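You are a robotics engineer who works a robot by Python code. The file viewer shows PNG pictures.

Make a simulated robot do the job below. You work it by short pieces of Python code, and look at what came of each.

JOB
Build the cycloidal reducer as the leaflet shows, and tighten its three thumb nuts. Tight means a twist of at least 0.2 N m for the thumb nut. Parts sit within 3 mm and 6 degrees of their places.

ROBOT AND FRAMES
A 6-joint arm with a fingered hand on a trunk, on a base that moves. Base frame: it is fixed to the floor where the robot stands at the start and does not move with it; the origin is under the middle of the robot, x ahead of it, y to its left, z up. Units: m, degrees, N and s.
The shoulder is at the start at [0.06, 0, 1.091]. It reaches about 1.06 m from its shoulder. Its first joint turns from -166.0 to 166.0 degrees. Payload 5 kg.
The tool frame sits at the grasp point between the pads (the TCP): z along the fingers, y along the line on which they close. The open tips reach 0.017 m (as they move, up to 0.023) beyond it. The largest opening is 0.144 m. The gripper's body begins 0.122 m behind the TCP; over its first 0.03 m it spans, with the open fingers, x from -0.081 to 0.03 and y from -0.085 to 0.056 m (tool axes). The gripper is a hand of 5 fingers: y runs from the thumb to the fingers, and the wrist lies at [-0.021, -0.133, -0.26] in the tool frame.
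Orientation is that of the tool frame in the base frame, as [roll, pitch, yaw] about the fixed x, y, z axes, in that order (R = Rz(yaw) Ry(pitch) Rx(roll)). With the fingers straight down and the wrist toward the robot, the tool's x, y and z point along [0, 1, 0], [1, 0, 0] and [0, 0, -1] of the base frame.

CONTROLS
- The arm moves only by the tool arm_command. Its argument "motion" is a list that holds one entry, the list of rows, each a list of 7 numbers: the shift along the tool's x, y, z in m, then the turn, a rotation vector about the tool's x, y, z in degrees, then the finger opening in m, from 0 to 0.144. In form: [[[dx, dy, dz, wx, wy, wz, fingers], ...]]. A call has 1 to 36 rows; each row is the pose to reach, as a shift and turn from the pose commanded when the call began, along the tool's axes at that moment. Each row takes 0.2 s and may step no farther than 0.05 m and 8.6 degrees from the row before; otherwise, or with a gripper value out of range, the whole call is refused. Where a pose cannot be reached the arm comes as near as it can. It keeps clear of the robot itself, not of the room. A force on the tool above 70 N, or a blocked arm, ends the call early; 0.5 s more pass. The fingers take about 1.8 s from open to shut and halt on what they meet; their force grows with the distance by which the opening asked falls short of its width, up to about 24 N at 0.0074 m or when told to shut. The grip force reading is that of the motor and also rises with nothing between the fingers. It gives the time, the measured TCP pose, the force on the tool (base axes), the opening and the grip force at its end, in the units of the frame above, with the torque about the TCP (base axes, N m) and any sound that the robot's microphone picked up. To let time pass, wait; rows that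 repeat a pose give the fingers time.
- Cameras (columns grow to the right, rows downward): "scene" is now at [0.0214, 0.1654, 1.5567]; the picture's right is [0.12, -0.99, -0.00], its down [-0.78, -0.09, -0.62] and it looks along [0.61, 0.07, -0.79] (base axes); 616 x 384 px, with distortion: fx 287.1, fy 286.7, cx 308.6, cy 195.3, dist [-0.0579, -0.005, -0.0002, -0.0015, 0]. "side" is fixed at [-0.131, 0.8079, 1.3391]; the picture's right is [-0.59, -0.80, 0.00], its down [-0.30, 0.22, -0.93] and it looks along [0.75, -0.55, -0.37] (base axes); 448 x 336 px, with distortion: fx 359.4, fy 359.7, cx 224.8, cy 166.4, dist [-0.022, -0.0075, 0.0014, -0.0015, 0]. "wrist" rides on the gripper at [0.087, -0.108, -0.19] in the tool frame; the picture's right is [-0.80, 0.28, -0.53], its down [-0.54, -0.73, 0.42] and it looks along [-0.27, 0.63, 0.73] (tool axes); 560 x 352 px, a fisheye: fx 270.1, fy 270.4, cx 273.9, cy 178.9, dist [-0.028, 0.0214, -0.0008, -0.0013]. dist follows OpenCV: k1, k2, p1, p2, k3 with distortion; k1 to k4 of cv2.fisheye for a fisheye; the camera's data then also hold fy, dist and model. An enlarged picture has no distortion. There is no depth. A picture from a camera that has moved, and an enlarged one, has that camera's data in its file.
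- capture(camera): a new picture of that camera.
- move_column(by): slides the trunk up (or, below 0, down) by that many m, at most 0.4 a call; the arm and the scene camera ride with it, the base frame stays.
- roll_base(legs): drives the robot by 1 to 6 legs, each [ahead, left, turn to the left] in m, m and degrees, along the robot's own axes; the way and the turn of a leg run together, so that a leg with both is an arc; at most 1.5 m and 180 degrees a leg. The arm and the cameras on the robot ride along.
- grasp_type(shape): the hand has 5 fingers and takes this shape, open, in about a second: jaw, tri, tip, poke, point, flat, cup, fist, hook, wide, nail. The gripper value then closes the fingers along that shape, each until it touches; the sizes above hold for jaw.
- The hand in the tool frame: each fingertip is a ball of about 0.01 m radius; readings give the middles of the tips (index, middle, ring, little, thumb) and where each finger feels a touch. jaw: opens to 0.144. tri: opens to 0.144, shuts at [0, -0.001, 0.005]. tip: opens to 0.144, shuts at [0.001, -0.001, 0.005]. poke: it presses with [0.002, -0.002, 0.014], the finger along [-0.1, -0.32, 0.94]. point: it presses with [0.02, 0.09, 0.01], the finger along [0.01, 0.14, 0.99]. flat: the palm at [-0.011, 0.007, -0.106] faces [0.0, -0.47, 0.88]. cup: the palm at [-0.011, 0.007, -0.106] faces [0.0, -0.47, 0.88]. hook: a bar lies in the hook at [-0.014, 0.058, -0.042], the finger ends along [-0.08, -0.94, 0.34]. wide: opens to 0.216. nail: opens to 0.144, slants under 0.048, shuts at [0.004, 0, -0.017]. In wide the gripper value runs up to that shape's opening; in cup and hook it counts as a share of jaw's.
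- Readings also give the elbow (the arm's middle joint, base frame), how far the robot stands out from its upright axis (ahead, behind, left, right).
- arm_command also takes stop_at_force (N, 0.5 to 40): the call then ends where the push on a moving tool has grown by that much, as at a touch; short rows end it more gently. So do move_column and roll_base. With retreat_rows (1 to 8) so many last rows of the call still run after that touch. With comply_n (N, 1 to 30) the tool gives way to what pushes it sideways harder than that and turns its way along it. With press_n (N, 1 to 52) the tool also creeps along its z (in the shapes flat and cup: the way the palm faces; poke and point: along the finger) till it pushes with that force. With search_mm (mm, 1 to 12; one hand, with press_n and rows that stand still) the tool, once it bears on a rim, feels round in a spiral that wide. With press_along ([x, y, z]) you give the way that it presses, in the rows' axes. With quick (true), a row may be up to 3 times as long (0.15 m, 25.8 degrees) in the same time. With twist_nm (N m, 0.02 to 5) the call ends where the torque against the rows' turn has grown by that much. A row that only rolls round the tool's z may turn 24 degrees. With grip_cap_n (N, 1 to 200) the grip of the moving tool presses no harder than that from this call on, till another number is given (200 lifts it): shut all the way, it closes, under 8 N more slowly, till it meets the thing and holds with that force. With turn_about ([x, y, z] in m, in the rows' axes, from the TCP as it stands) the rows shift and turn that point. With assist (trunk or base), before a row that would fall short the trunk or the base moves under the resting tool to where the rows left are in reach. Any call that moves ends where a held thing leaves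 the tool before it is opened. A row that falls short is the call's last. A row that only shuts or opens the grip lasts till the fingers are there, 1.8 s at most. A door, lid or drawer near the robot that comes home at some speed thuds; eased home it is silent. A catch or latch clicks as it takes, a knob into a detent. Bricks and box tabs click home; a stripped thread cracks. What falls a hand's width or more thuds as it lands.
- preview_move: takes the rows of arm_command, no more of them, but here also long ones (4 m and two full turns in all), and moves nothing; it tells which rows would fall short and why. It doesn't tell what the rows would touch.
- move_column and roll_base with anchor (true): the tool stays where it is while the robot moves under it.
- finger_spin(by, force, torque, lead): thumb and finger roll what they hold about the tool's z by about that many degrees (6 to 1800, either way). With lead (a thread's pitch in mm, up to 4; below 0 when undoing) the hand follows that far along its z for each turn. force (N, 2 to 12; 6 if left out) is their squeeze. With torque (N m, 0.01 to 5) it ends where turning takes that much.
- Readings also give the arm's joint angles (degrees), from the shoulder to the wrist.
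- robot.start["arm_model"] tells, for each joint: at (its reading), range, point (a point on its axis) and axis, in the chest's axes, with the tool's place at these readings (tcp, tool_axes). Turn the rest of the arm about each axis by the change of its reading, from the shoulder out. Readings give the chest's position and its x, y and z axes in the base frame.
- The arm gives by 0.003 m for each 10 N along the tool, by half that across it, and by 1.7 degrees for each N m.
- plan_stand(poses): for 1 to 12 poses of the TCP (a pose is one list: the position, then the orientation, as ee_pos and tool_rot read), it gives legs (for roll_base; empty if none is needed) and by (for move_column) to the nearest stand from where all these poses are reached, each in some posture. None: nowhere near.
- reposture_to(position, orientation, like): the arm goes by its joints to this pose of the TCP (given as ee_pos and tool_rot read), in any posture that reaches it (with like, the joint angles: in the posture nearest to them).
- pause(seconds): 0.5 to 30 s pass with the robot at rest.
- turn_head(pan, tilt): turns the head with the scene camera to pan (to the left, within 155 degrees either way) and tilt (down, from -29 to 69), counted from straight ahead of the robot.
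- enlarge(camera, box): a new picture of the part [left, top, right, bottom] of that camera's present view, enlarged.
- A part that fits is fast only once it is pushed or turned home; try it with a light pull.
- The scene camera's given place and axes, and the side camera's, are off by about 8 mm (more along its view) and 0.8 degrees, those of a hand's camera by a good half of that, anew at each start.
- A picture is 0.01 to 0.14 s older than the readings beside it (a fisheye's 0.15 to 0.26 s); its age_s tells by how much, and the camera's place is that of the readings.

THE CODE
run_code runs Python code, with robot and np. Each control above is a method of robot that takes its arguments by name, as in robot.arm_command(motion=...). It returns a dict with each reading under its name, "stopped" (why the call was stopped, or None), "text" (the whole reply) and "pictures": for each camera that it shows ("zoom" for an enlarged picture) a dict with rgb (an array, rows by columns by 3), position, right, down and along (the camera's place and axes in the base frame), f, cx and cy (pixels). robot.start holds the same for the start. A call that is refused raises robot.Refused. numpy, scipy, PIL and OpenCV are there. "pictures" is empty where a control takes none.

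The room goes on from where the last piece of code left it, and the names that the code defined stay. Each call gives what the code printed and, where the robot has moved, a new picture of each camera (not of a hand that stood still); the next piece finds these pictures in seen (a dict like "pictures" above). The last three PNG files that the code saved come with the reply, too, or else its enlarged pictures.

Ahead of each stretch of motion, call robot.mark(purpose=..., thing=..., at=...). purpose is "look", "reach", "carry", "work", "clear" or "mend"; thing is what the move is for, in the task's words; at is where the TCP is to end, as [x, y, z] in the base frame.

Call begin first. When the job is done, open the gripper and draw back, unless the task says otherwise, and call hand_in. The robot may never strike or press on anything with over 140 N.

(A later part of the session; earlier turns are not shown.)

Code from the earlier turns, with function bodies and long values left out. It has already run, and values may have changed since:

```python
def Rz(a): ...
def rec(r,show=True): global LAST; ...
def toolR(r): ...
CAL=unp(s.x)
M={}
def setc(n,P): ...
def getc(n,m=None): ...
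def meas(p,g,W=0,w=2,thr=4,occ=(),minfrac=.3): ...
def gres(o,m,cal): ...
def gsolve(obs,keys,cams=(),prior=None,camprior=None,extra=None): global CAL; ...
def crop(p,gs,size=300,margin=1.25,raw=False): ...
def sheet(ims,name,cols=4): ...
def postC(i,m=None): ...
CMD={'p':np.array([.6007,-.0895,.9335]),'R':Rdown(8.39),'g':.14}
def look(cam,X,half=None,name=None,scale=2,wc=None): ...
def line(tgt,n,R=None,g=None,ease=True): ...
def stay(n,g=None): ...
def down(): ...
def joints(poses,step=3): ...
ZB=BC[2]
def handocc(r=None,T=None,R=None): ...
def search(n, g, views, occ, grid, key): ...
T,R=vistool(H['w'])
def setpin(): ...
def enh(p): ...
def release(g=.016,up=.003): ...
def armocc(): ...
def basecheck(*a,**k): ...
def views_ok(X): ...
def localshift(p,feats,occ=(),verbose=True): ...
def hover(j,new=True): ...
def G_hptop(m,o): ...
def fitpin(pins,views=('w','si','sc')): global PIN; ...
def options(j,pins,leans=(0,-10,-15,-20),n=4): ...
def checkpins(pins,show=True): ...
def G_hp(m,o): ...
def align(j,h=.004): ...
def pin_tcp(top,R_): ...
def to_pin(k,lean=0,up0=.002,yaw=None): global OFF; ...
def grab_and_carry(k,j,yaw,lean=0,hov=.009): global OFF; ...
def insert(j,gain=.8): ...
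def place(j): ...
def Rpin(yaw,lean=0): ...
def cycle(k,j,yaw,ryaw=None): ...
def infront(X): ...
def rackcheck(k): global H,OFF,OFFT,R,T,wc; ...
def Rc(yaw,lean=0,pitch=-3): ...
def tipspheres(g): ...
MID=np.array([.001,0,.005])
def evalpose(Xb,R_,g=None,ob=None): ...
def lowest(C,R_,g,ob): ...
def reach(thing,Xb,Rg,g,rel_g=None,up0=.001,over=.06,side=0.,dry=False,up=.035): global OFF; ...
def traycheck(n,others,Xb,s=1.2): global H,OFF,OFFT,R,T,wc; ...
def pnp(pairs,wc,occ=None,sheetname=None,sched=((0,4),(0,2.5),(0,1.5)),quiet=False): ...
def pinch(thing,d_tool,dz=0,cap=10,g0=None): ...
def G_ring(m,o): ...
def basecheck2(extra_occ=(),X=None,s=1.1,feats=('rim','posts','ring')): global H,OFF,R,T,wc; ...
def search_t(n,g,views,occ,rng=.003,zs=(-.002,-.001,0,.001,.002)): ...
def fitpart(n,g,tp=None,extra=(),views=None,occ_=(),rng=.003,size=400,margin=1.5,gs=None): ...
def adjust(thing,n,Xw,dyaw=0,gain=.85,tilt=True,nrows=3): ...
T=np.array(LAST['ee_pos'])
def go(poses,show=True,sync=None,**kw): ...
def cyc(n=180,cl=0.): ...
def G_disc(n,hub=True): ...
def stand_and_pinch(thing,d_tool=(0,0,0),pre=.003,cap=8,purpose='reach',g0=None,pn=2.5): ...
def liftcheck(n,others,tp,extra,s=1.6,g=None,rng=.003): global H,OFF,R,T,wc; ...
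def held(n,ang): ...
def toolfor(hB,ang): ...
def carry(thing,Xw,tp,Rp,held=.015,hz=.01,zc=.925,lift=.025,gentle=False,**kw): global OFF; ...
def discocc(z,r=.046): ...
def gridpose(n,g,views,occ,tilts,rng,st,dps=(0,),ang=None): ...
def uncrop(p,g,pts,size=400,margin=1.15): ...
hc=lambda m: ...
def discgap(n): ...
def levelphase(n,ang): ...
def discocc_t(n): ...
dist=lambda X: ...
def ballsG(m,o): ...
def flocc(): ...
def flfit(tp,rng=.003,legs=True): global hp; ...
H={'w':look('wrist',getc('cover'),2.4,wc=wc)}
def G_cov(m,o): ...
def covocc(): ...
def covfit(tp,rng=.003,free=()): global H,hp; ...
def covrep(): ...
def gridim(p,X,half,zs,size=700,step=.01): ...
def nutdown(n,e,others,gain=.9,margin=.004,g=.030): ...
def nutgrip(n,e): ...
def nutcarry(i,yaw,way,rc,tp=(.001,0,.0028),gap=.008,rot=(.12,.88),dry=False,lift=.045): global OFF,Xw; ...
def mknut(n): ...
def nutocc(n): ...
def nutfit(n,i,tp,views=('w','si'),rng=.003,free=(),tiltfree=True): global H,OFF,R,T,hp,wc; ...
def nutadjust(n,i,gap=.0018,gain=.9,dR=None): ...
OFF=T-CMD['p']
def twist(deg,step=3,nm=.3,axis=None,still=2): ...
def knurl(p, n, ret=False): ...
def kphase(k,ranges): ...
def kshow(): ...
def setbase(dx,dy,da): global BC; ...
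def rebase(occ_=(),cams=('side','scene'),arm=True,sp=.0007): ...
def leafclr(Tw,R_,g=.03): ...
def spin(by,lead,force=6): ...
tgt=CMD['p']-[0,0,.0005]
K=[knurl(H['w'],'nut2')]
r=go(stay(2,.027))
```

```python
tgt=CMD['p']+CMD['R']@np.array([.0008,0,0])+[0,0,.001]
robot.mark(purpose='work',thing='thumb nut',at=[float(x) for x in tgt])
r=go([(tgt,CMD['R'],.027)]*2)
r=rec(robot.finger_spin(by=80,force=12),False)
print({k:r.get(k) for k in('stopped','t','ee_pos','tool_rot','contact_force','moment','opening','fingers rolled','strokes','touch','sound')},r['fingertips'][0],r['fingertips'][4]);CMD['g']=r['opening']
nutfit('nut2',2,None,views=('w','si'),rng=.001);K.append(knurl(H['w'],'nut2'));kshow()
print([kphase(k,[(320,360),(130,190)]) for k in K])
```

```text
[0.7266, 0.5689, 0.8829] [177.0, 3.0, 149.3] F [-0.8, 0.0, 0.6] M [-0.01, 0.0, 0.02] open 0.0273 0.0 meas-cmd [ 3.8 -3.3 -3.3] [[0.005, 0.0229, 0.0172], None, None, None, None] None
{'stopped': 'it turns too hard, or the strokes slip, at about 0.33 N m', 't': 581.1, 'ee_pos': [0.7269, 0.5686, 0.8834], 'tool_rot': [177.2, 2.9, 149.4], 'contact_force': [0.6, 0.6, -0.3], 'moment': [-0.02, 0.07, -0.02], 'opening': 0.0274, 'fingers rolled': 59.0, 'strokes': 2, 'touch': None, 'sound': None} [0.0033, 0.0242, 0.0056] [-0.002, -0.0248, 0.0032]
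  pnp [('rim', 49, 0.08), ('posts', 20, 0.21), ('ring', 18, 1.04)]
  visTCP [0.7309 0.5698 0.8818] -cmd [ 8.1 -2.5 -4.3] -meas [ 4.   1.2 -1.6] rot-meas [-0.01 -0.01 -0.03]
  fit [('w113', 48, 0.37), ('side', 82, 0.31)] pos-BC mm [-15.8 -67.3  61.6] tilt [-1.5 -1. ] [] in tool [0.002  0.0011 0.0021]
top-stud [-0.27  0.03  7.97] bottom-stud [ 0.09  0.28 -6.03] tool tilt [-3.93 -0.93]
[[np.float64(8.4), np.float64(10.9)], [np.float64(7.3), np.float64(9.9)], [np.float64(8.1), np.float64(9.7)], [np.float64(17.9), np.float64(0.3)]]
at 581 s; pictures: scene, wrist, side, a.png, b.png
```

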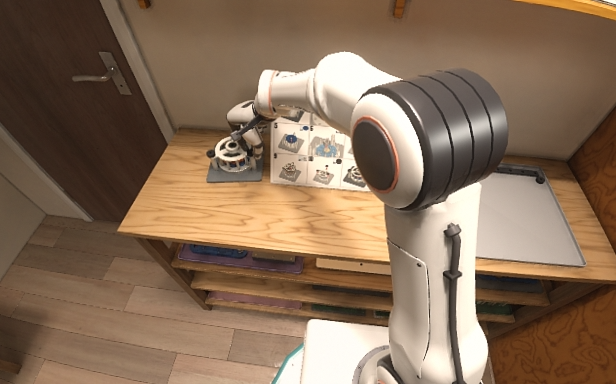

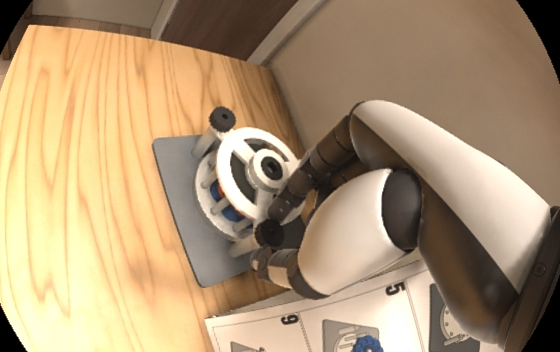

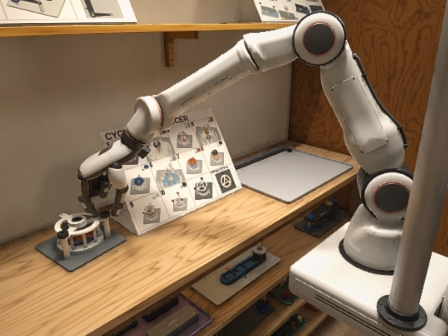

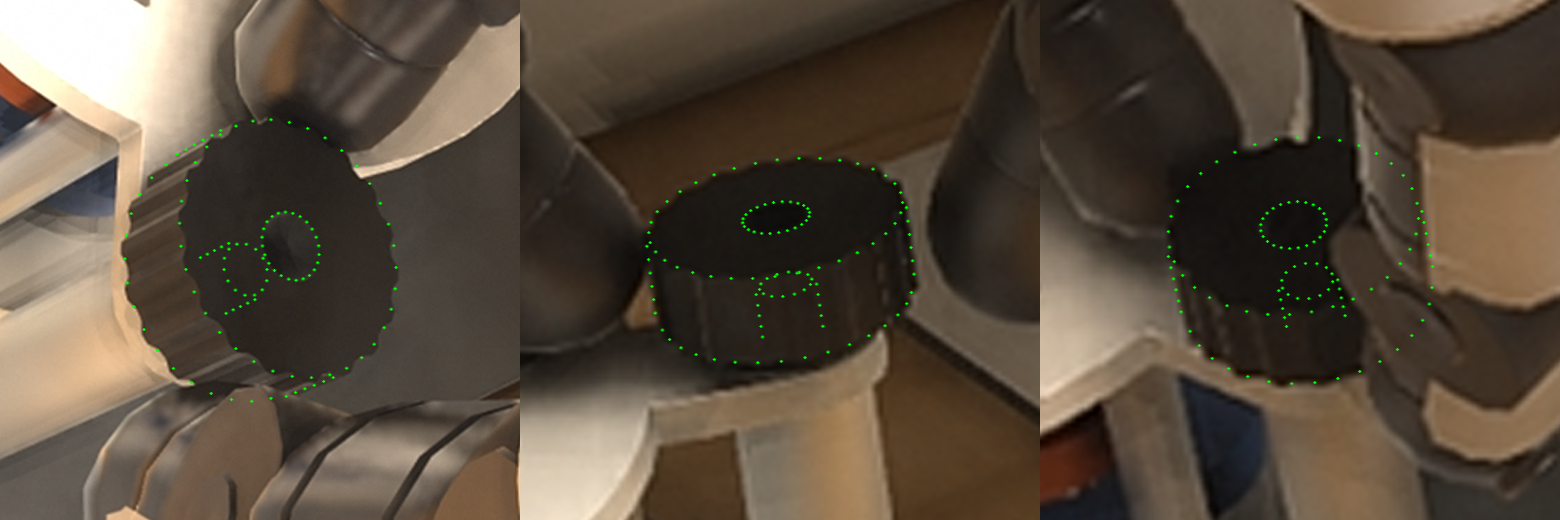

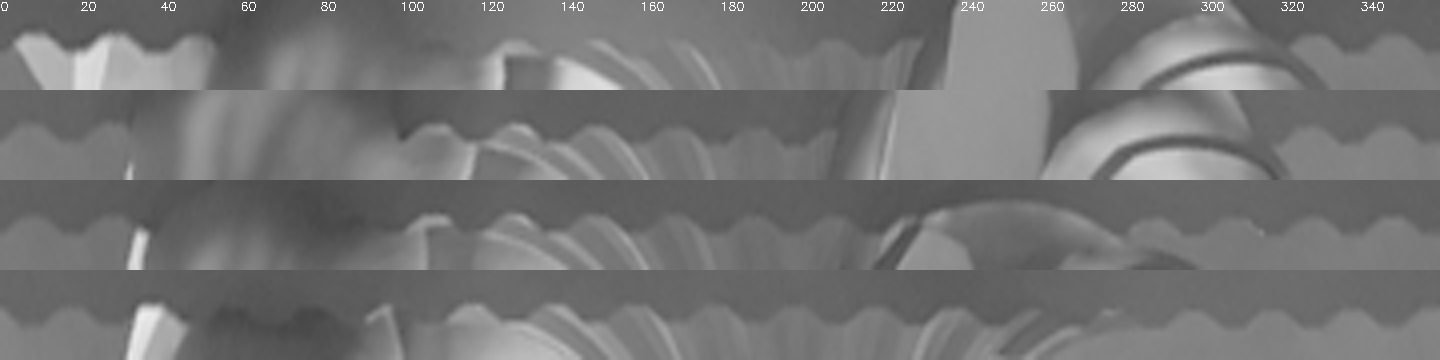

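```python
setc('nut2',np.r_[postC(2)[:2],ZB+.0615]);N=getc('nut2');nail=np.array([.005,.0215,.0172])
def startpose(yw,ln,pt,zn=ZB+.0479):
    Rt=Rc(yw,ln,pt);Tt=N-Rt@np.array([.0005,-.0005,.0052]);Tt[2]=zn-(Rt@nail)[2];return Tt,Rt
for ln,pt in((-3,-3),(-3,-7),(-6,-7),(-9,-7),(-9,-9),(-12,-7)):
    Tt,Rt=startpose(80,ln,pt)
    print(ln,pt,'depth',[round(float(N[2]-(Tt+Rt@np.array(c))[2])*1e3,1) for c in((.001,.019,.005),(0,-.021,.004))],[float(leafclr(N+Rz(-a)@(Tt-N),Rz(-a)@Rt,.02)[0]) for a in(-5,0,10,20,30,40,45)],evalpose(N-[0,0,.003],Rt))
```

```text
-3 -3 depth [1.4, 2.4] [9.9, 13.0, 14.3, 17.1, 9.7, 4.8, 4.0] leaf 3 wall 96 right 840 J4 86 J5 31 J6 52 J7 -97 e 0
-3 -7 depth [1.6, 5.4] [6.6, 7.8, 11.7, 12.4, 5.8, 2.8, 3.3] leaf 1 wall 98 right 823 J4 89 J5 39 J6 52 J7 -104 e 0
-6 -7 depth [1.4, 5.2] [14.4, 15.2, 19.7, 14.4, 9.3, 7.5, 8.1] leaf 2 wall 104 right 825 J4 91 J5 40 J6 48 J7 -105 e 0
-9 -7 depth [1.3, 5.0] [15.3, 17.0, 21.2, 17.0, 13.2, 12.3, 12.6] leaf 3 wall 110 right 827 J4 93 J5 43 J6 44 J7 -107 e 0
-9 -9 depth [1.5, 6.5] [14.1, 15.8, 20.0, 14.9, 11.7, 11.6, 12.2] leaf 2 wall 110 right 819 J4 95 J5 47 J6 44 J7 -112 e 0
-12 -7 depth [1.2, 4.8] [15.9, 17.7, 22.1, 20.2, 17.5, 16.8, 17.1] leaf 4 wall 116 right 829 J4 96 J5 45 J6 40 J7 -109 e 0
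at 581 s; pictures: none, as the robot has not moved
```

```python
Tt,Rt=startpose(80,-9,-7,zn=ZB+.0478);pc=Tt-OFF
poses=line(pc,5,Rt,.028);poses=[(p+[0,0,.001*(k<4)],R_,g) for k,(p,R_,g) in enumerate(poses)]+[(pc,Rt,.028)]*2
print([float(leafclr(p+OFF,R_,.028)[0]) for p,R_,g in poses]);Q=joints(poses)
robot.mark(purpose='work',thing='thumb nut',at=[float(x) for x in pc])
r=go(poses,stop_at_force=5)
nutfit('nut2',2,None,views=('w','si'),rng=.001)
N=np.r_[postC(2)[:2],ZB+.0615];print('nail height',((T+R@np.array([.005,.025,.0172]))[2]-ZB)*1e3,'axis in tool',R.T@(np.r_[getc('nut2')[:2],(T+R@MID)[2]]-T))
```

```text
[11.4, 16.1, 19.0, 16.2, 14.3, 14.3, 14.3]
J6 min 28, J4 95..98, max step [ 1.  1.  1.  8.  5. 15.] err 0.0 end [ -27.   26.   95.   43.   43. -106.]
 [0.7249, 0.5729, 0.8829] [172.9, 8.8, 178.1] F [0.6, -0.7, 0.2] M [-0.02, 0.02, 0.0] open 0.0293 0.0 meas-cmd [ 3.2 -1.1 -2.4] [None, None, None, None, [-0.0023, -0.0145, 0.005]] None
  pnp [('rim', 43, 0.08), ('posts', 21, 0.38), ('ring', 23, 0.48)]
  visTCP [0.7288 0.5729 0.8812] -cmd [ 7.1 -1.1 -4.2] -meas [ 3.9  0.  -1.7] rot-meas [-0.03 -0.02 -0.01]
  fit [('w114', 45, 0.38), ('side', 81, 0.3)] pos-BC mm [-15.6 -67.4  61.3] tilt [-1.2 -1. ] [] in tool [-0.001  -0.0014  0.0017]
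top-stud [-0.04 -0.04  7.74] bottom-stud [ 0.25  0.22 -6.25] tool tilt [-8.94 -6.76]
nail height 48.39407695483588 axis in tool [-0.0005 -0.0018  0.005 ]
at 584 s; pictures: scene, wrist, side, a.png
```

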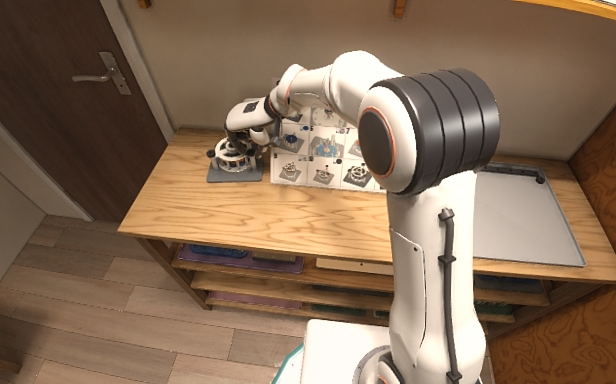

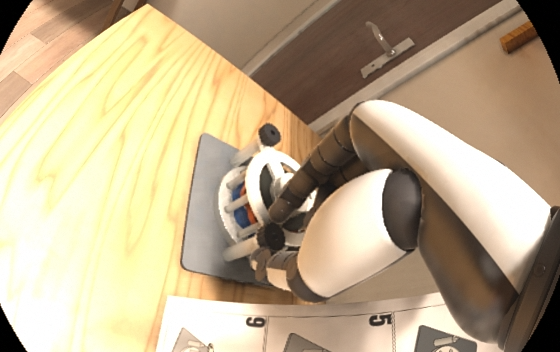

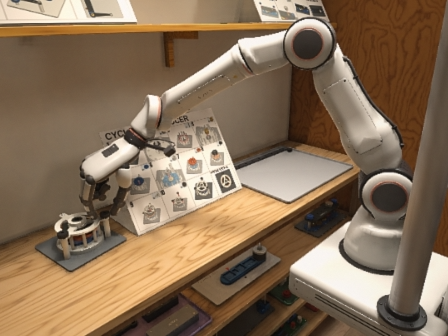

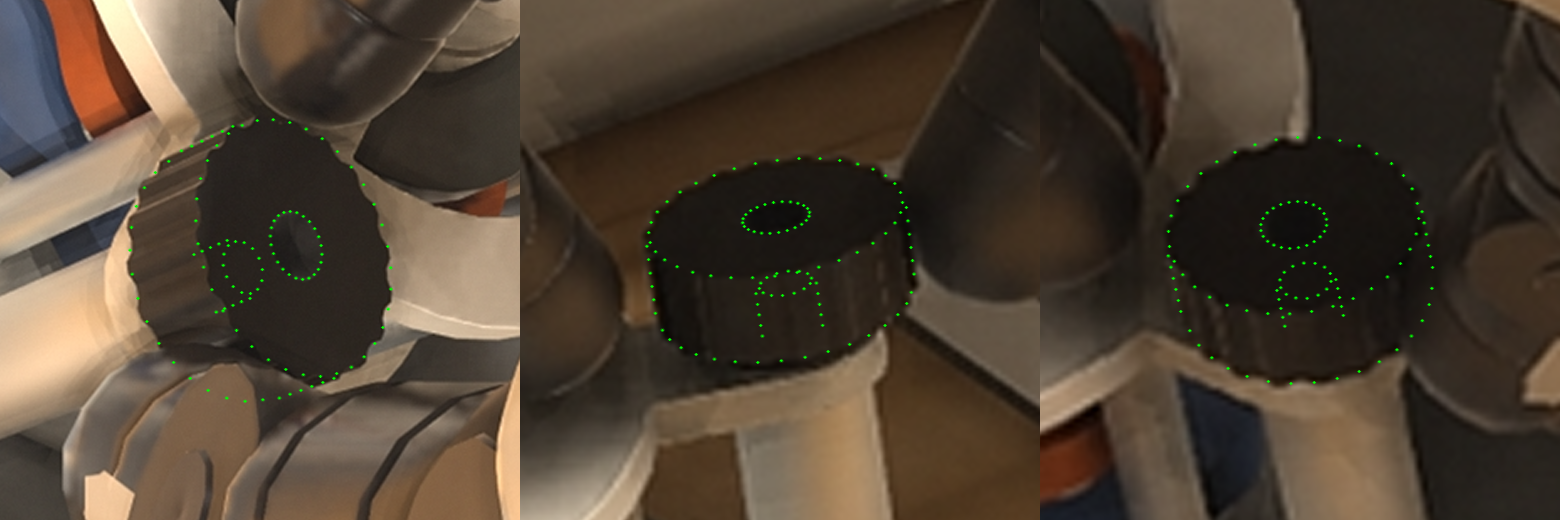

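```python
d=CMD['R']@np.array([-.0007,-.0011,0]);tgt=CMD['p']+[d[0],d[1],-.001]
robot.mark(purpose='work',thing='thumb nut',at=[float(x) for x in tgt])
r=go([(tgt,CMD['R'],.028),(tgt,CMD['R'],0.),(tgt,CMD['R'],0.)],grip_cap_n=20);print(r['fingertips'][0],r['fingertips'][4])
nutfit('nut2',2,None,views=('w','si'),rng=.001);K=[knurl(H['w'],'nut2')];Ks=[knurl(H['sc'],'nut2')]
ax=np.r_[postC(2)[:2],N[2]]
r=twist(24,step=3,nm=.27,axis=ax)
nutfit('nut2',2,None,views=('w','si'),rng=.001);K.append(knurl(H['w'],'nut2'));kshow()
print([kphase(k,[(330,360),(150,210)]) for k in K],leafclr(T,R,.02))
```

```text
[0.7238, 0.5718, 0.8826] [172.9, 8.8, 178.1] F [-0.7, 1.4, 2.8] M [0.02, 0.0, 0.02] open 0.0196 19.8 meas-cmd [ 1.4 -1.1 -1.7] [[-0.0002, 0.0118, 0.0066], None, None, None, [-0.0008, -0.0148, 0.0049]] None
[0.0007, 0.0192, 0.0056] [0.0005, -0.0225, 0.0037]
  pnp [('rim', 42, 0.09), ('posts', 20, 0.28), ('ring', 24, 0.53)]
  visTCP [0.7285 0.5726 0.8816] -cmd [ 6.1 -0.3 -2.8] -meas [ 4.7  0.8 -1. ] rot-meas [-0.01 -0.03 -0.05]
  fit [('w115', 40, 0.23), ('side', 60, 0.23)] pos-BC mm [-15.6 -67.3  61.4] tilt [-1.  -1.1] [] in tool [-0.0013 -0.001   0.0021]
top-stud [0.02 0.05 7.81] bottom-stud [ 0.27  0.32 -6.18] tool tilt [-8.96 -6.77]
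stopped in row 8: the torque grew by the amount asked; the commanded p [0.7243, 0.5729, 0.8837] [172.9, 8.8, 157.2] F [1.5, -0.1, 1.0] M [0.06, -0.01, 0.18] open 0.0194 19.8 meas-cmd [0. 0. 0.] [[0.0019, 0.0107, 0.0069], None, None, None, [-0.0027, -0.0152, 0.0042]] None
stopped in row 8: the torque grew by the amount asked; the commanded pose is now the measured one [0.0018, 0.0159, 0.0049] [-0.0044, -0.0224, 0.0039] None
  pnp [('rim', 52, 0.15), ('posts', 23, 0.16), ('ring', 22, 1.06)]
  visTCP [0.7288 0.5738 0.8815] -cmd [ 4.5  0.9 -2.2] -meas [ 4.5  0.9 -2.2] rot-meas [-0.04 -0.02 -0.04]
  fit [('w116', 44, 0.25), ('side', 57, 0.24)] pos-BC mm [-15.7 -67.3  61.4] tilt [-0.6 -0.7] [] in tool [-0.0016 -0.0017  0.0019]
top-stud [-0.13  0.05  7.84] bottom-stud [ 0.02  0.22 -6.15] tool tilt [-10.78  -3.11]
[[np.float64(17.6), np.float64(19.1)], [np.float64(15.6), np.float64(18.9)]] (np.float64(18.6), [-0.056, 0.0, -0.07])
at 588 s; pictures: scene, wrist, side, a.png, b.png
```

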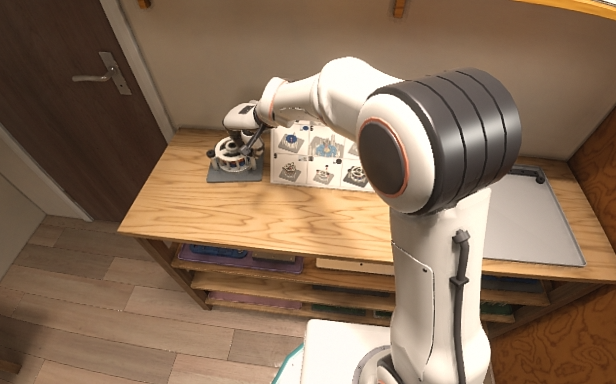

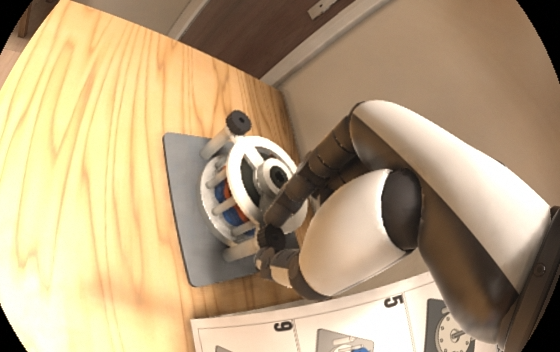

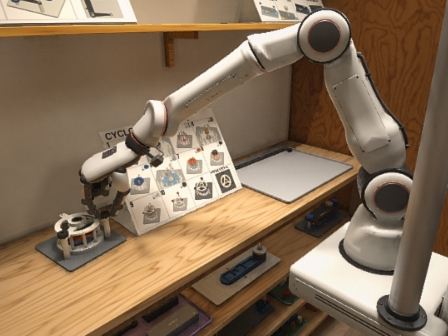

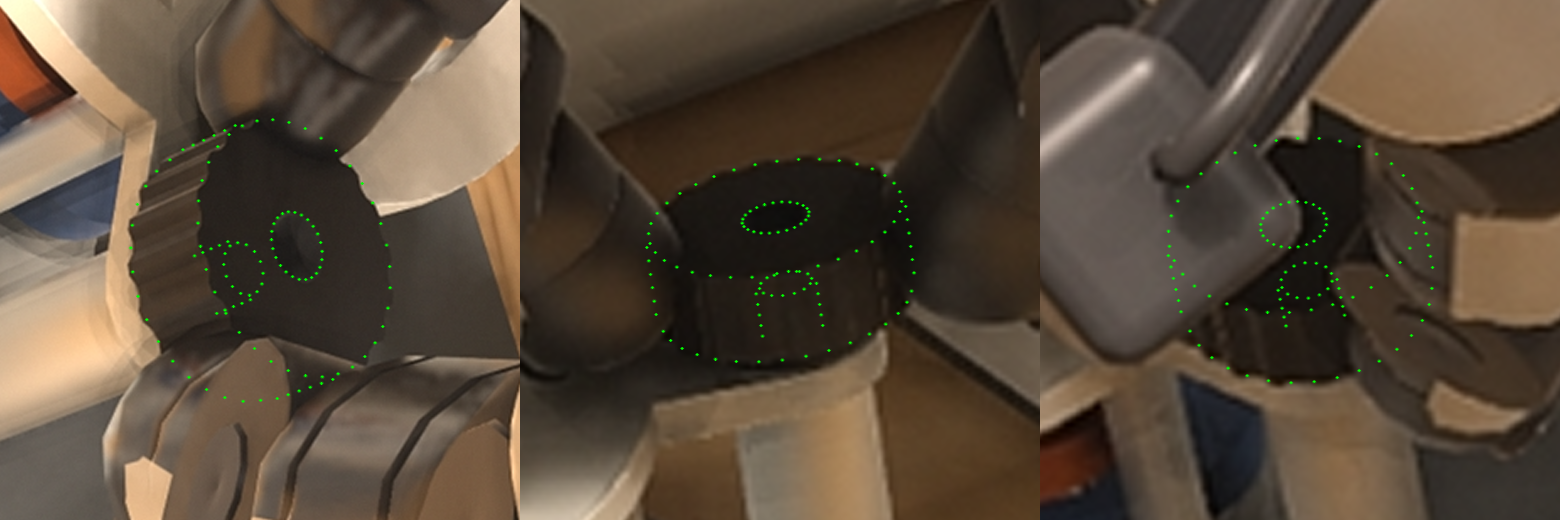

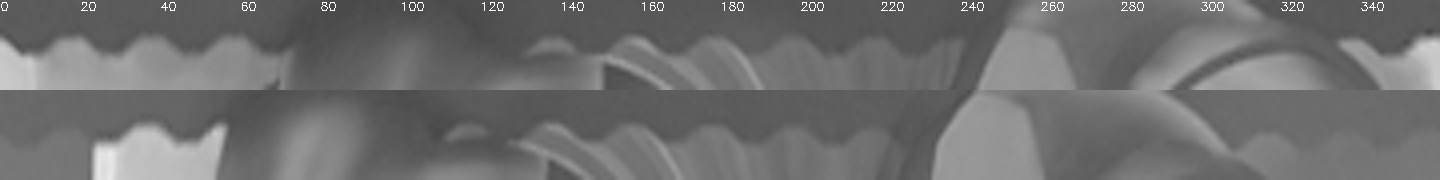

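```python
r=twist(9,step=3,nm=.2,axis=ax)
nutfit('nut2',2,None,views=('w','si'),rng=.001);K.append(knurl(H['w'],'nut2'));kshow()
print([kphase(k,[(330,360),(150,210)]) for k in K],leafclr(T,R,.02))
```

```text
[0.7215, 0.5761, 0.8832] [172.9, 8.7, 147.9] F [-8.4, 7.8, 0.2] M [0.02, 0.02, 0.1] open 0.0199 20.1 meas-cmd [-3.1  3.  -0.5] [[-0.0016, 0.0103, 0.0048], None, None, None, [0.0034, -0.011, 0.0035]] None
None [0.0009, 0.0154, 0.0056] [0.0084, -0.0174, 0.0019] [-5.76, 4.56, 0.23]
  pnp [('rim', 51, 0.15), ('posts', 15, 0.08), ('ring', 26, 0.87)]
  visTCP [0.7259 0.5768 0.8805] -cmd [ 1.3  3.7 -3.2] -meas [ 4.4  0.7 -2.7] rot-meas [-0.03 -0.01 -0.07]
  fit [('w117', 9, 0.43), ('side', 38, 0.14)] pos-BC mm [-15.3 -67.2  61.2] tilt [-0.3  0.6] [] in tool [-0.0062 -0.0021  0.0018]
top-stud [0.28 0.15 7.64] bottom-stud [ 0.34  0.   -6.36] tool tilt [-11.06  -1.39]
[[np.float64(17.6), np.float64(19.1)], [np.float64(15.6), np.float64(18.9)], [np.float64(13.7), np.float64(18.7)]] (np.float64(18.8), [-0.056, 0.0, -0.07])
at 589 s; pictures: scene, wrist, side, a.png, b.png
```

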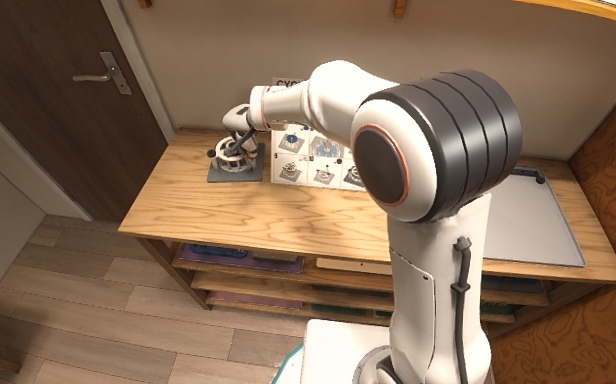

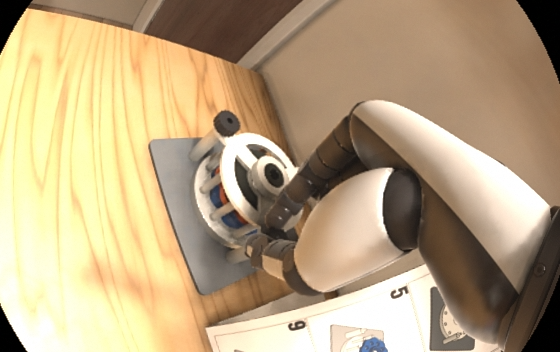

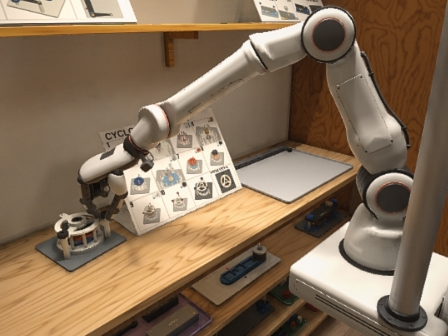

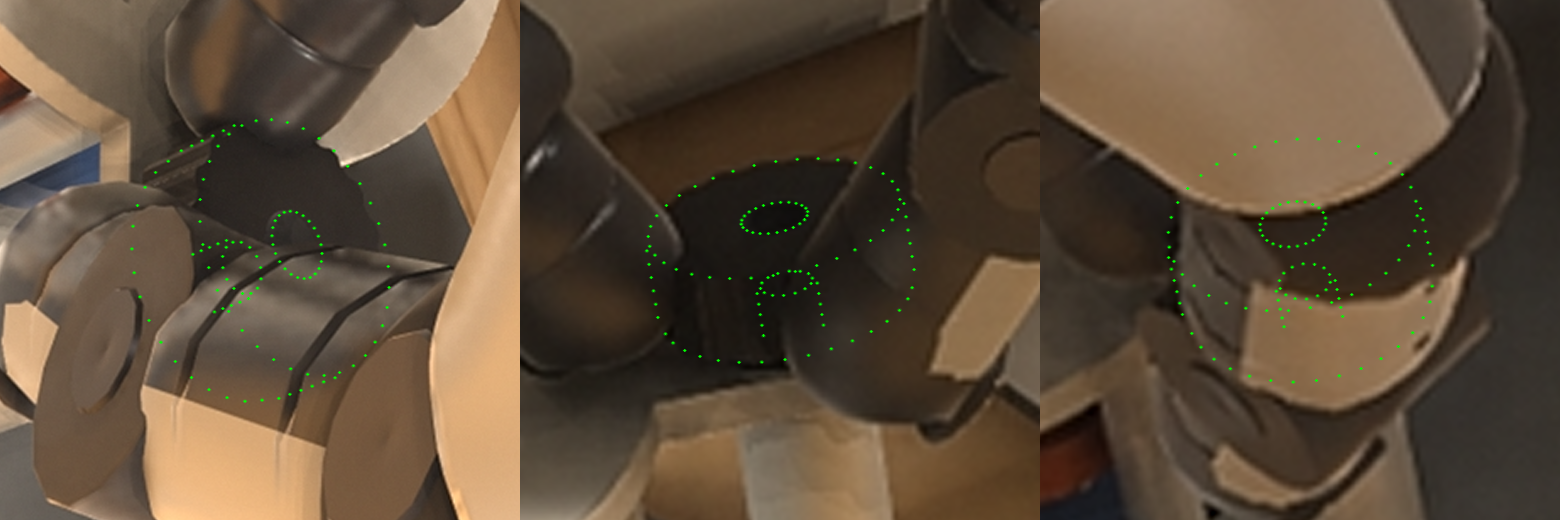

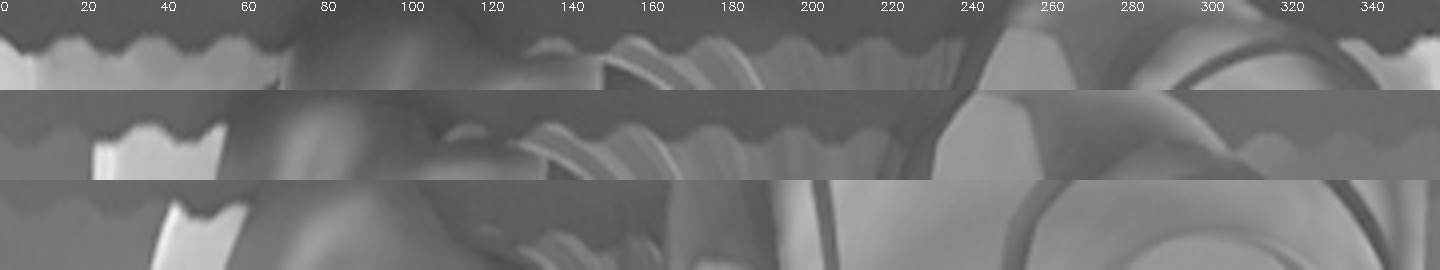

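```python
robot.mark(purpose='clear',thing='thumb nut',at=[float(x) for x in CMD['p']])
r=go(stay(2,.033));print(r['fingertips'][0],r['fingertips'][4])
nutfit('nut2',2,None,views=('w','si'),rng=.001);K.append(knurl(H['w'],'nut2'));kshow()
print([kphase(k,[(330,360),(150,210)]) for k in K],[float(leafclr(T+[0,0,z],R,.033)[0]) for z in(0,.01,.02,.04,.06)])
PLACED=['nut1','nut2'];setc('nut2',np.r_[postC(2)[:2],ZB+.0614]);M['nut2tx']=M['nut2ty']=0
rebase(arm=False)
```

```text
[0.7207, 0.5777, 0.8824] [173.0, 8.5, 147.8] F [0.2, -0.4, 0.4] M [0.0, 0.03, 0.01] open 0.0356 0.1 meas-cmd [-3.9  4.6 -1.3] None None
[-0.0005, 0.0269, 0.0048] [-0.0005, -0.0282, 0.0043]
  pnp [('rim', 51, 0.17), ('posts', 17, 0.17), ('ring', 23, 0.66)]
  visTCP [0.7244 0.5785 0.8802] -cmd [-0.2  5.4 -3.5] -meas [ 3.7  0.8 -2.2] rot-meas [ 0.   -0.   -0.03]
  fit [('w118', 32, 0.28), ('side', 76, 0.34)] pos-BC mm [-16.7 -67.2  61.9] tilt [-1.8 -0.4] [] in tool [-0.0073 -0.0033  0.0008]
top-stud [-1.12  0.13  8.35] bottom-stud [-0.67  0.22 -5.64] tool tilt [-10.84  -1.42]
[[np.float64(17.6), np.float64(19.1)], [np.float64(15.6), np.float64(18.9)], [np.float64(13.7), np.float64(18.7)], [np.float64(17.2), np.float64(1.1)]] [20.6, 22.7, 25.4, 31.6, 38.6]
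base moved [-0.23 -0.5   0.33] [('side', 65, 0.17), ('side', 28, 0.08), ('scene', 51, 0.22), ('scene', 16, 0.08)]
at 592 s; pictures: scene, wrist, side, a.png, b.png
```

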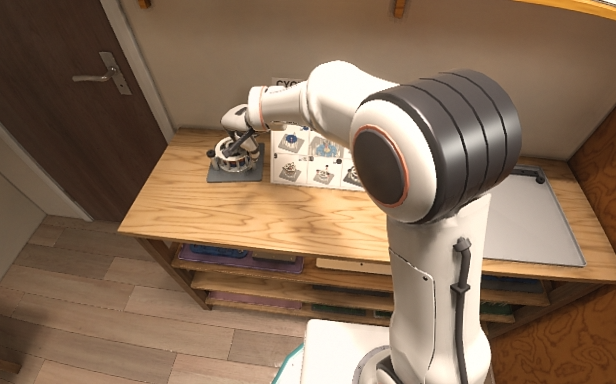

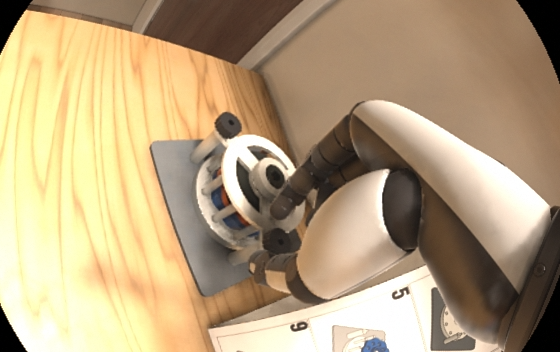

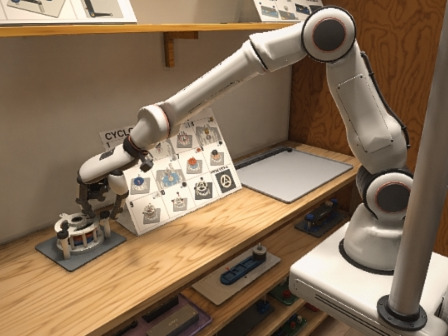

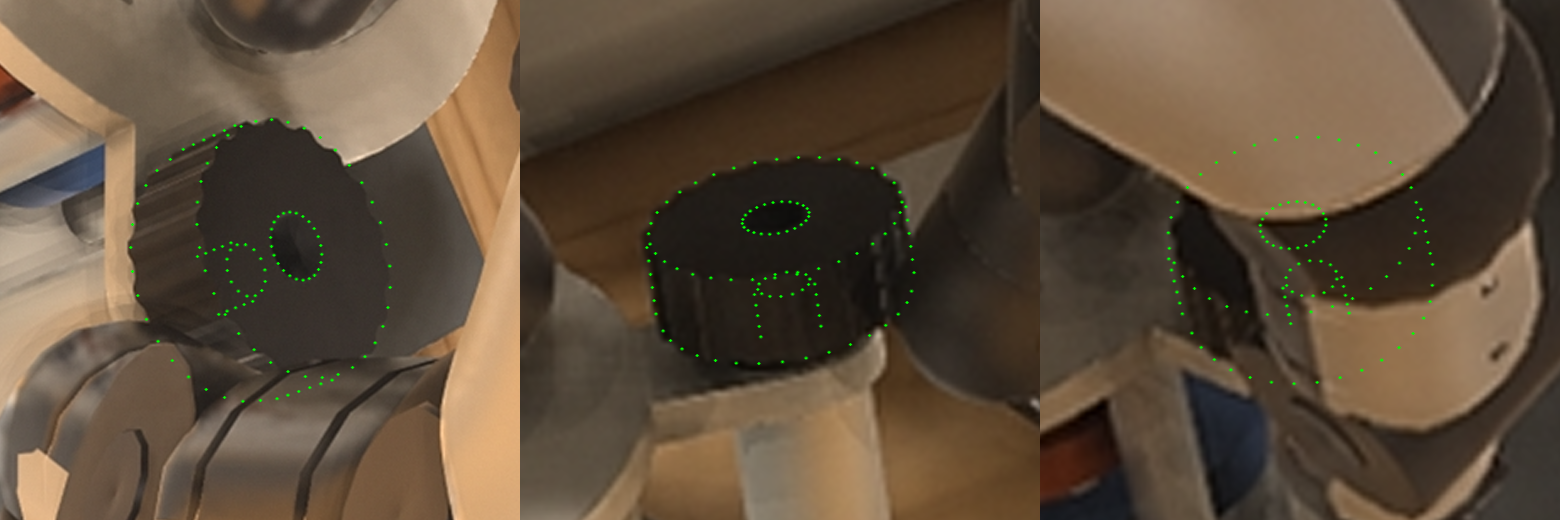

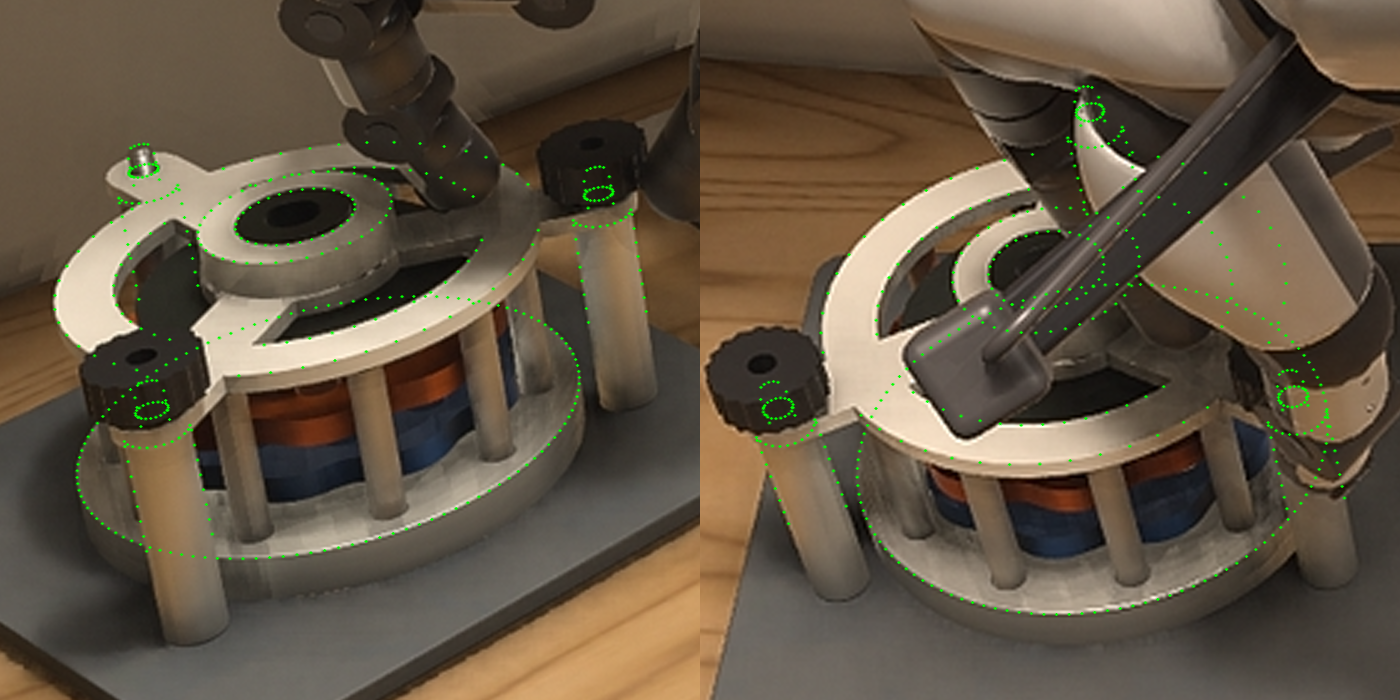

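```python
OFFT=np.array([.003,-.0025,0.]);AIM=np.array([.0008,.0012,.005])
Rg=Rc(-41,0,0);Xb=getc('nut3')+[0,0,.015]
CMD['R']=toolR(LAST);CMD['p']=np.array(LAST['ee_pos'])-[.001,0,-.001]
pl=reach('thumb nut',Xb,Rg,.030,up=.045,over=.05,dry=True);print(len(pl),[float(leafclr(p+[.004,.001,-.003],R_,.033)[0]) for p,R_,g in pl[:12]])
```

```text
clear leaflet 0.044 (row 0, sphere 21) wall 0.065 right 0.052
J6 min 16, J4 71..141, max step [ 7.  7.  9. 11.  3. 15.] err 0.0 end [41. 43. 72. -8. 32. -8.]
29 [22.5, 27.2, 42.5, 72.7, 93.8, 97.2, 95.8, 97.1, 96.3, 95.3, 94.3, 93.5]
at 592 s; pictures: none, as the robot has not moved
```

```python
reach('thumb nut',Xb,Rg,.030,up=.045,over=.05)
e=traycheck('nut3',['rack'],Xb,s=1.2)
for v,c in(('si','side'),('sc','scene')): H[v]=look(c,getc('nut3'),1)
sheet([crop(H[v],['nut3'],520,3) for v in('w','si','sc')],'a.png',3)
```

```text
clear leaflet 0.044 (row 0, sphere 21) wall 0.065 right 0.052
J6 min 16, J4 71..141, max step [ 7.  7.  9. 11.  3. 15.] err 0.0 end [41. 43. 72. -8. 32. -8.]
None [-0.4, 0.1, -0.5] None None [0.0003, 0.0264, 0.0054] [-0.0002, -0.0261, 0.0045]
  pnp [('nut3', 22, 0.51), ('rack', 73, 0.08), ('rack', 40, 0.12), ('rack', 39, 0.1)]
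  visTCP [ 0.9235 -0.3297  0.8347] -cmd [ 9.  -9.2 -1.6] -meas [ 2.9 -4.1 -3.4] rot-meas [-0.03  0.   -0.05]
  to go (tool, mm) [ 2.4 -8.7 -1.6]
at 599 s; pictures: scene, wrist, side, a.png
```

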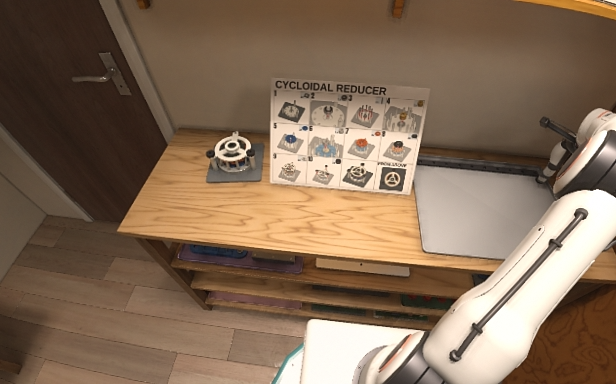

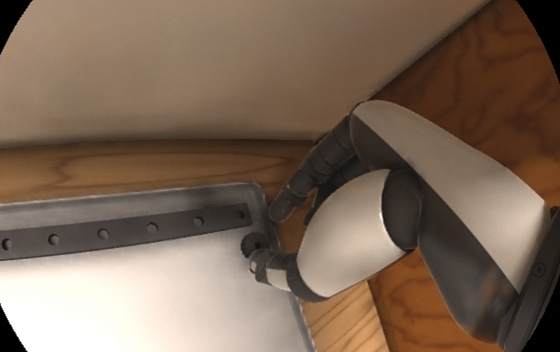

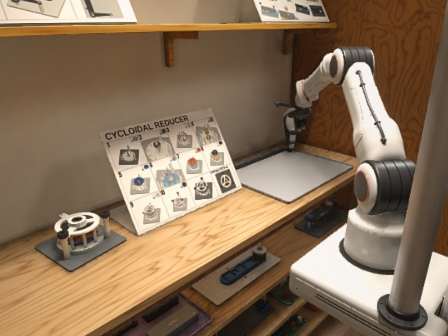

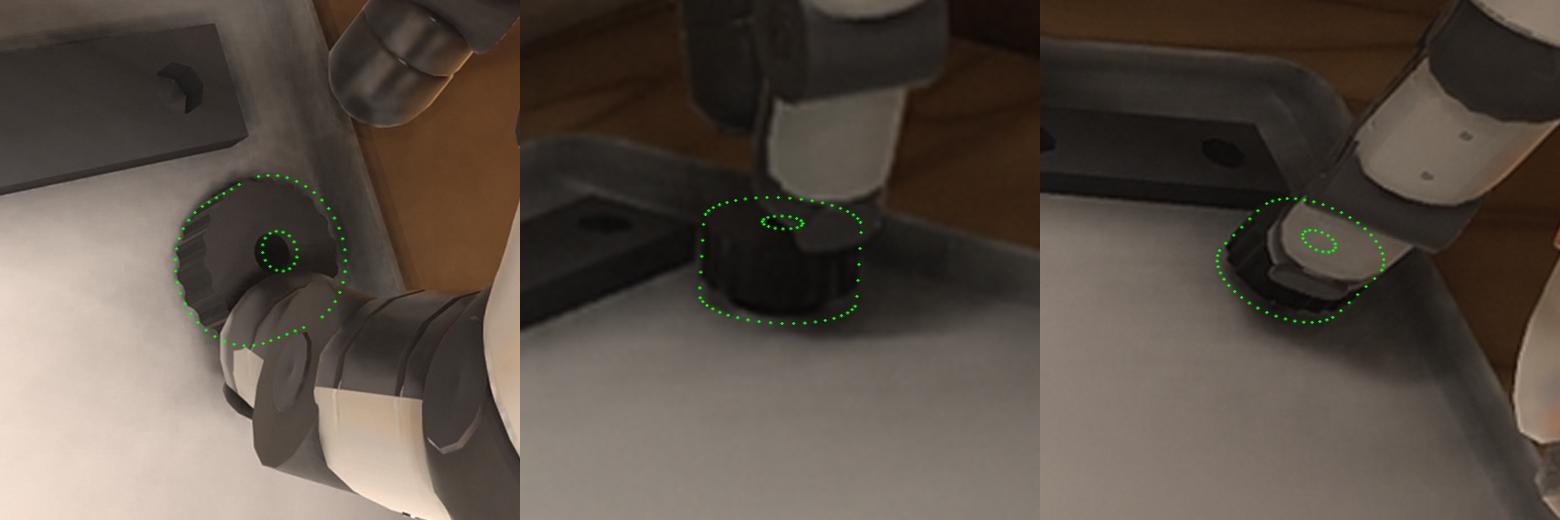

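```python
def nutxy(n,views=('w','si')):
    occ=[(a,b,r_*.9) for a,b,r_ in handocc(T=T,R=R)];C=getc(n).copy()
    search(n,n+'h',list(views),occ,[{n+'x':C[0]+x,n+'y':C[1]+y} for x in np.linspace(-.002,.002,9) for y in np.linspace(-.002,.002,9)],None)
    for w in(3,2,1.5):
        obs=[o for o in(meas(H[v],n+'h',0,w,2.,occ,.1) for v in views) if o is not None and len(o['e'])]
        gsolve(obs,[n+'x',n+'y'],prior={})
    print('nut moved',np.round((getc(n)-C)*1e3,1),[(len(o['e']),round(float(np.median(np.abs(gres(o,M,CAL)))),2)) for o in obs],'in tool',R.T@(getc(n)-T))
    sheet([crop(H[v],[n+'h'],520,2.6) for v in('w','si','sc')],'a.png',3)
nutxy('nut3',('w',))
Xb=getc('nut3')+[0,0,.011];tgt=Xb-CMD['R']@AIM-OFF
robot.mark(purpose='reach',thing='thumb nut',at=[float(x) for x in tgt])
r=go([(np.r_[(CMD['p']+(tgt-CMD['p'])*a)[:2],CMD['p'][2]+(tgt-CMD['p'])[2]*b],CMD['R'],.030) for a,b in[(.45,0),(.9,.3),(1,1),(1,1),(1,1)]])
e=traycheck('nut3',['rack'],Xb,s=1.2)
for v,c in(('si','side'),('sc','scene')): H[v]=look(c,getc('nut3'),1)
nutxy('nut3',('w',))
```

```text
nut moved [-0.3  1.5  0. ] [(41, 0.1)] in tool [ 0.0042 -0.0087  0.0183]
 [0.9129, -0.3175, 0.8359] [179.7, -0.2, 57.0] F [-1.0, 0.4, 0.2] M [0.03, 0.01, 0.03] open 0.0291 0.2 meas-cmd [ 4.7 -5.3  1.9] None None
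  pnp [('nut3', 37, 0.42), ('rack', 72, 0.11), ('rack', 46, 0.18), ('rack', 46, 0.18)]
  visTCP [ 0.9175 -0.3191  0.8323] -cmd [ 9.3 -6.9 -1.7] -meas [ 4.6 -1.6 -3.6] rot-meas [-0.04 -0.07 -0.01]
  to go (tool, mm) [-2.1  1.1 -0. ]
nut moved [0.1 0.  0. ] [(51, 0.21)] in tool [-0.0013  0.0022  0.016 ]
at 600 s; pictures: scene, wrist, side, a.png
```

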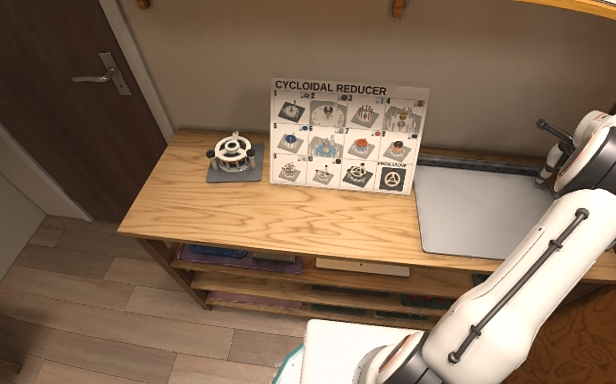

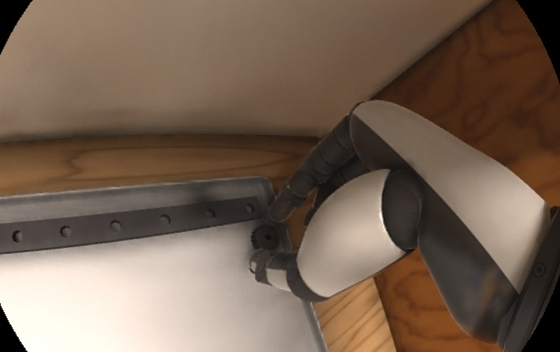

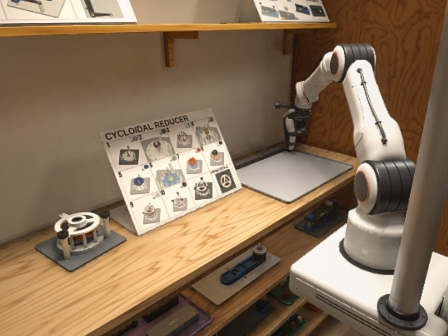

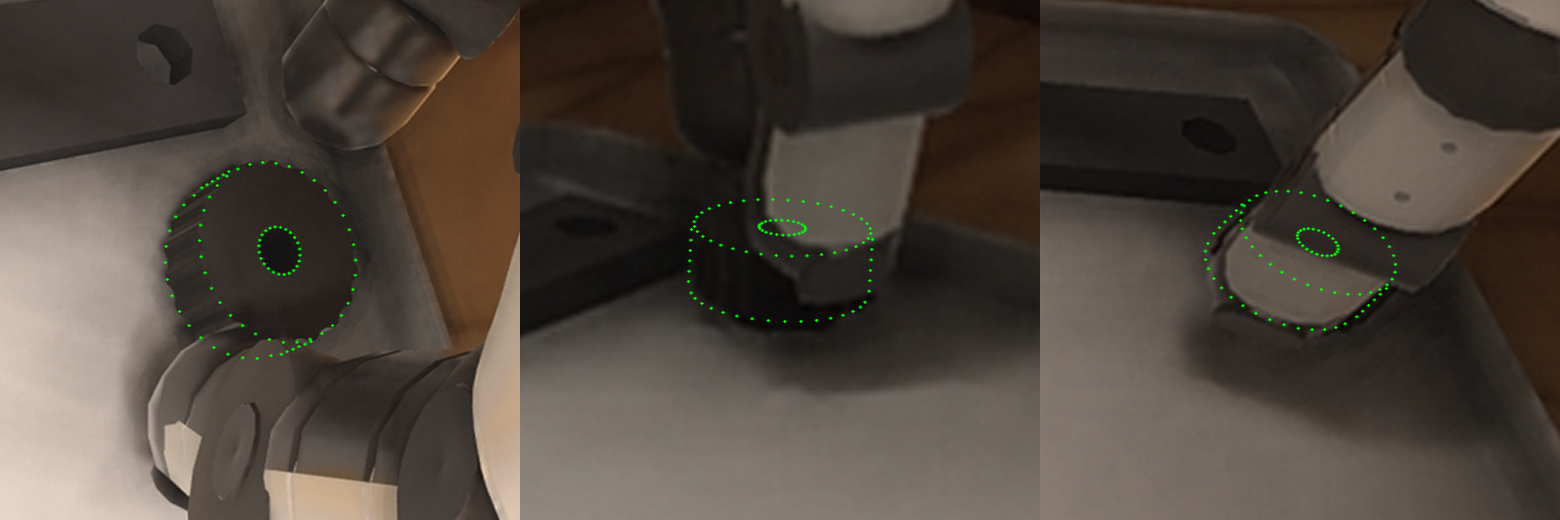

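```python
d=CMD['R']@np.array([-.0024,.0010,0])
poses=[(CMD['p']+[d[0]*a,d[1]*a,-z],CMD['R'],.030) for a,z in[(.8,.002),(1,.006),(1,.010)]]
robot.mark(purpose='reach',thing='thumb nut',at=[float(x) for x in poses[-1][0]-[0,0,.003]])
r=go(poses,stop_at_force=4)
r=go(stay(3),press_n=3,press_along=down())
e=traycheck('nut3',['rack'],getc('nut3')-[0,0,.0015],s=1.2)
for v,c in(('si','side'),('sc','scene')): H[v]=look(c,getc('nut3'),1)
nutxy('nut3',('w',));print(r['fingertips'][0],r['fingertips'][4])
```

```text
[0.9135, -0.3185, 0.8255] [179.7, -0.2, 57.0] F [0.6, -0.4, -0.4] M [0.01, 0.03, -0.01] open 0.0291 0.0 meas-cmd [ 5.8 -3.7  1.5] None None
 [0.9139, -0.3194, 0.8221] [179.5, 0.0, 57.1] F [0.5, -0.6, 0.3] M [-0.02, 0.01, -0.02] open 0.0301 0.0 meas-cmd [ 6.2 -4.6  0. ] [[0.0068, 0.0234, 0.0113], None, None, None, None] None
  pnp [('nut3', 33, 0.19), ('rack', 64, 0.09), ('rack', 44, 0.13), ('rack', 44, 0.11)]
  visTCP [ 0.917  -0.3208  0.8182] -cmd [ 9.3 -6.1 -3.9] -meas [ 3.1 -1.4 -3.9] rot-meas [ 0.05  0.02 -0.17]
  to go (tool, mm) [-0.3  0.5 -1.6]
nut moved [ 0. -0.  0.] [(49, 0.26)] in tool [0.0005 0.0018 0.0019]
[-0.0005, 0.0251, 0.0066] [-0.0002, -0.0261, 0.0045]
at 602 s; pictures: scene, wrist, side, a.png
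```

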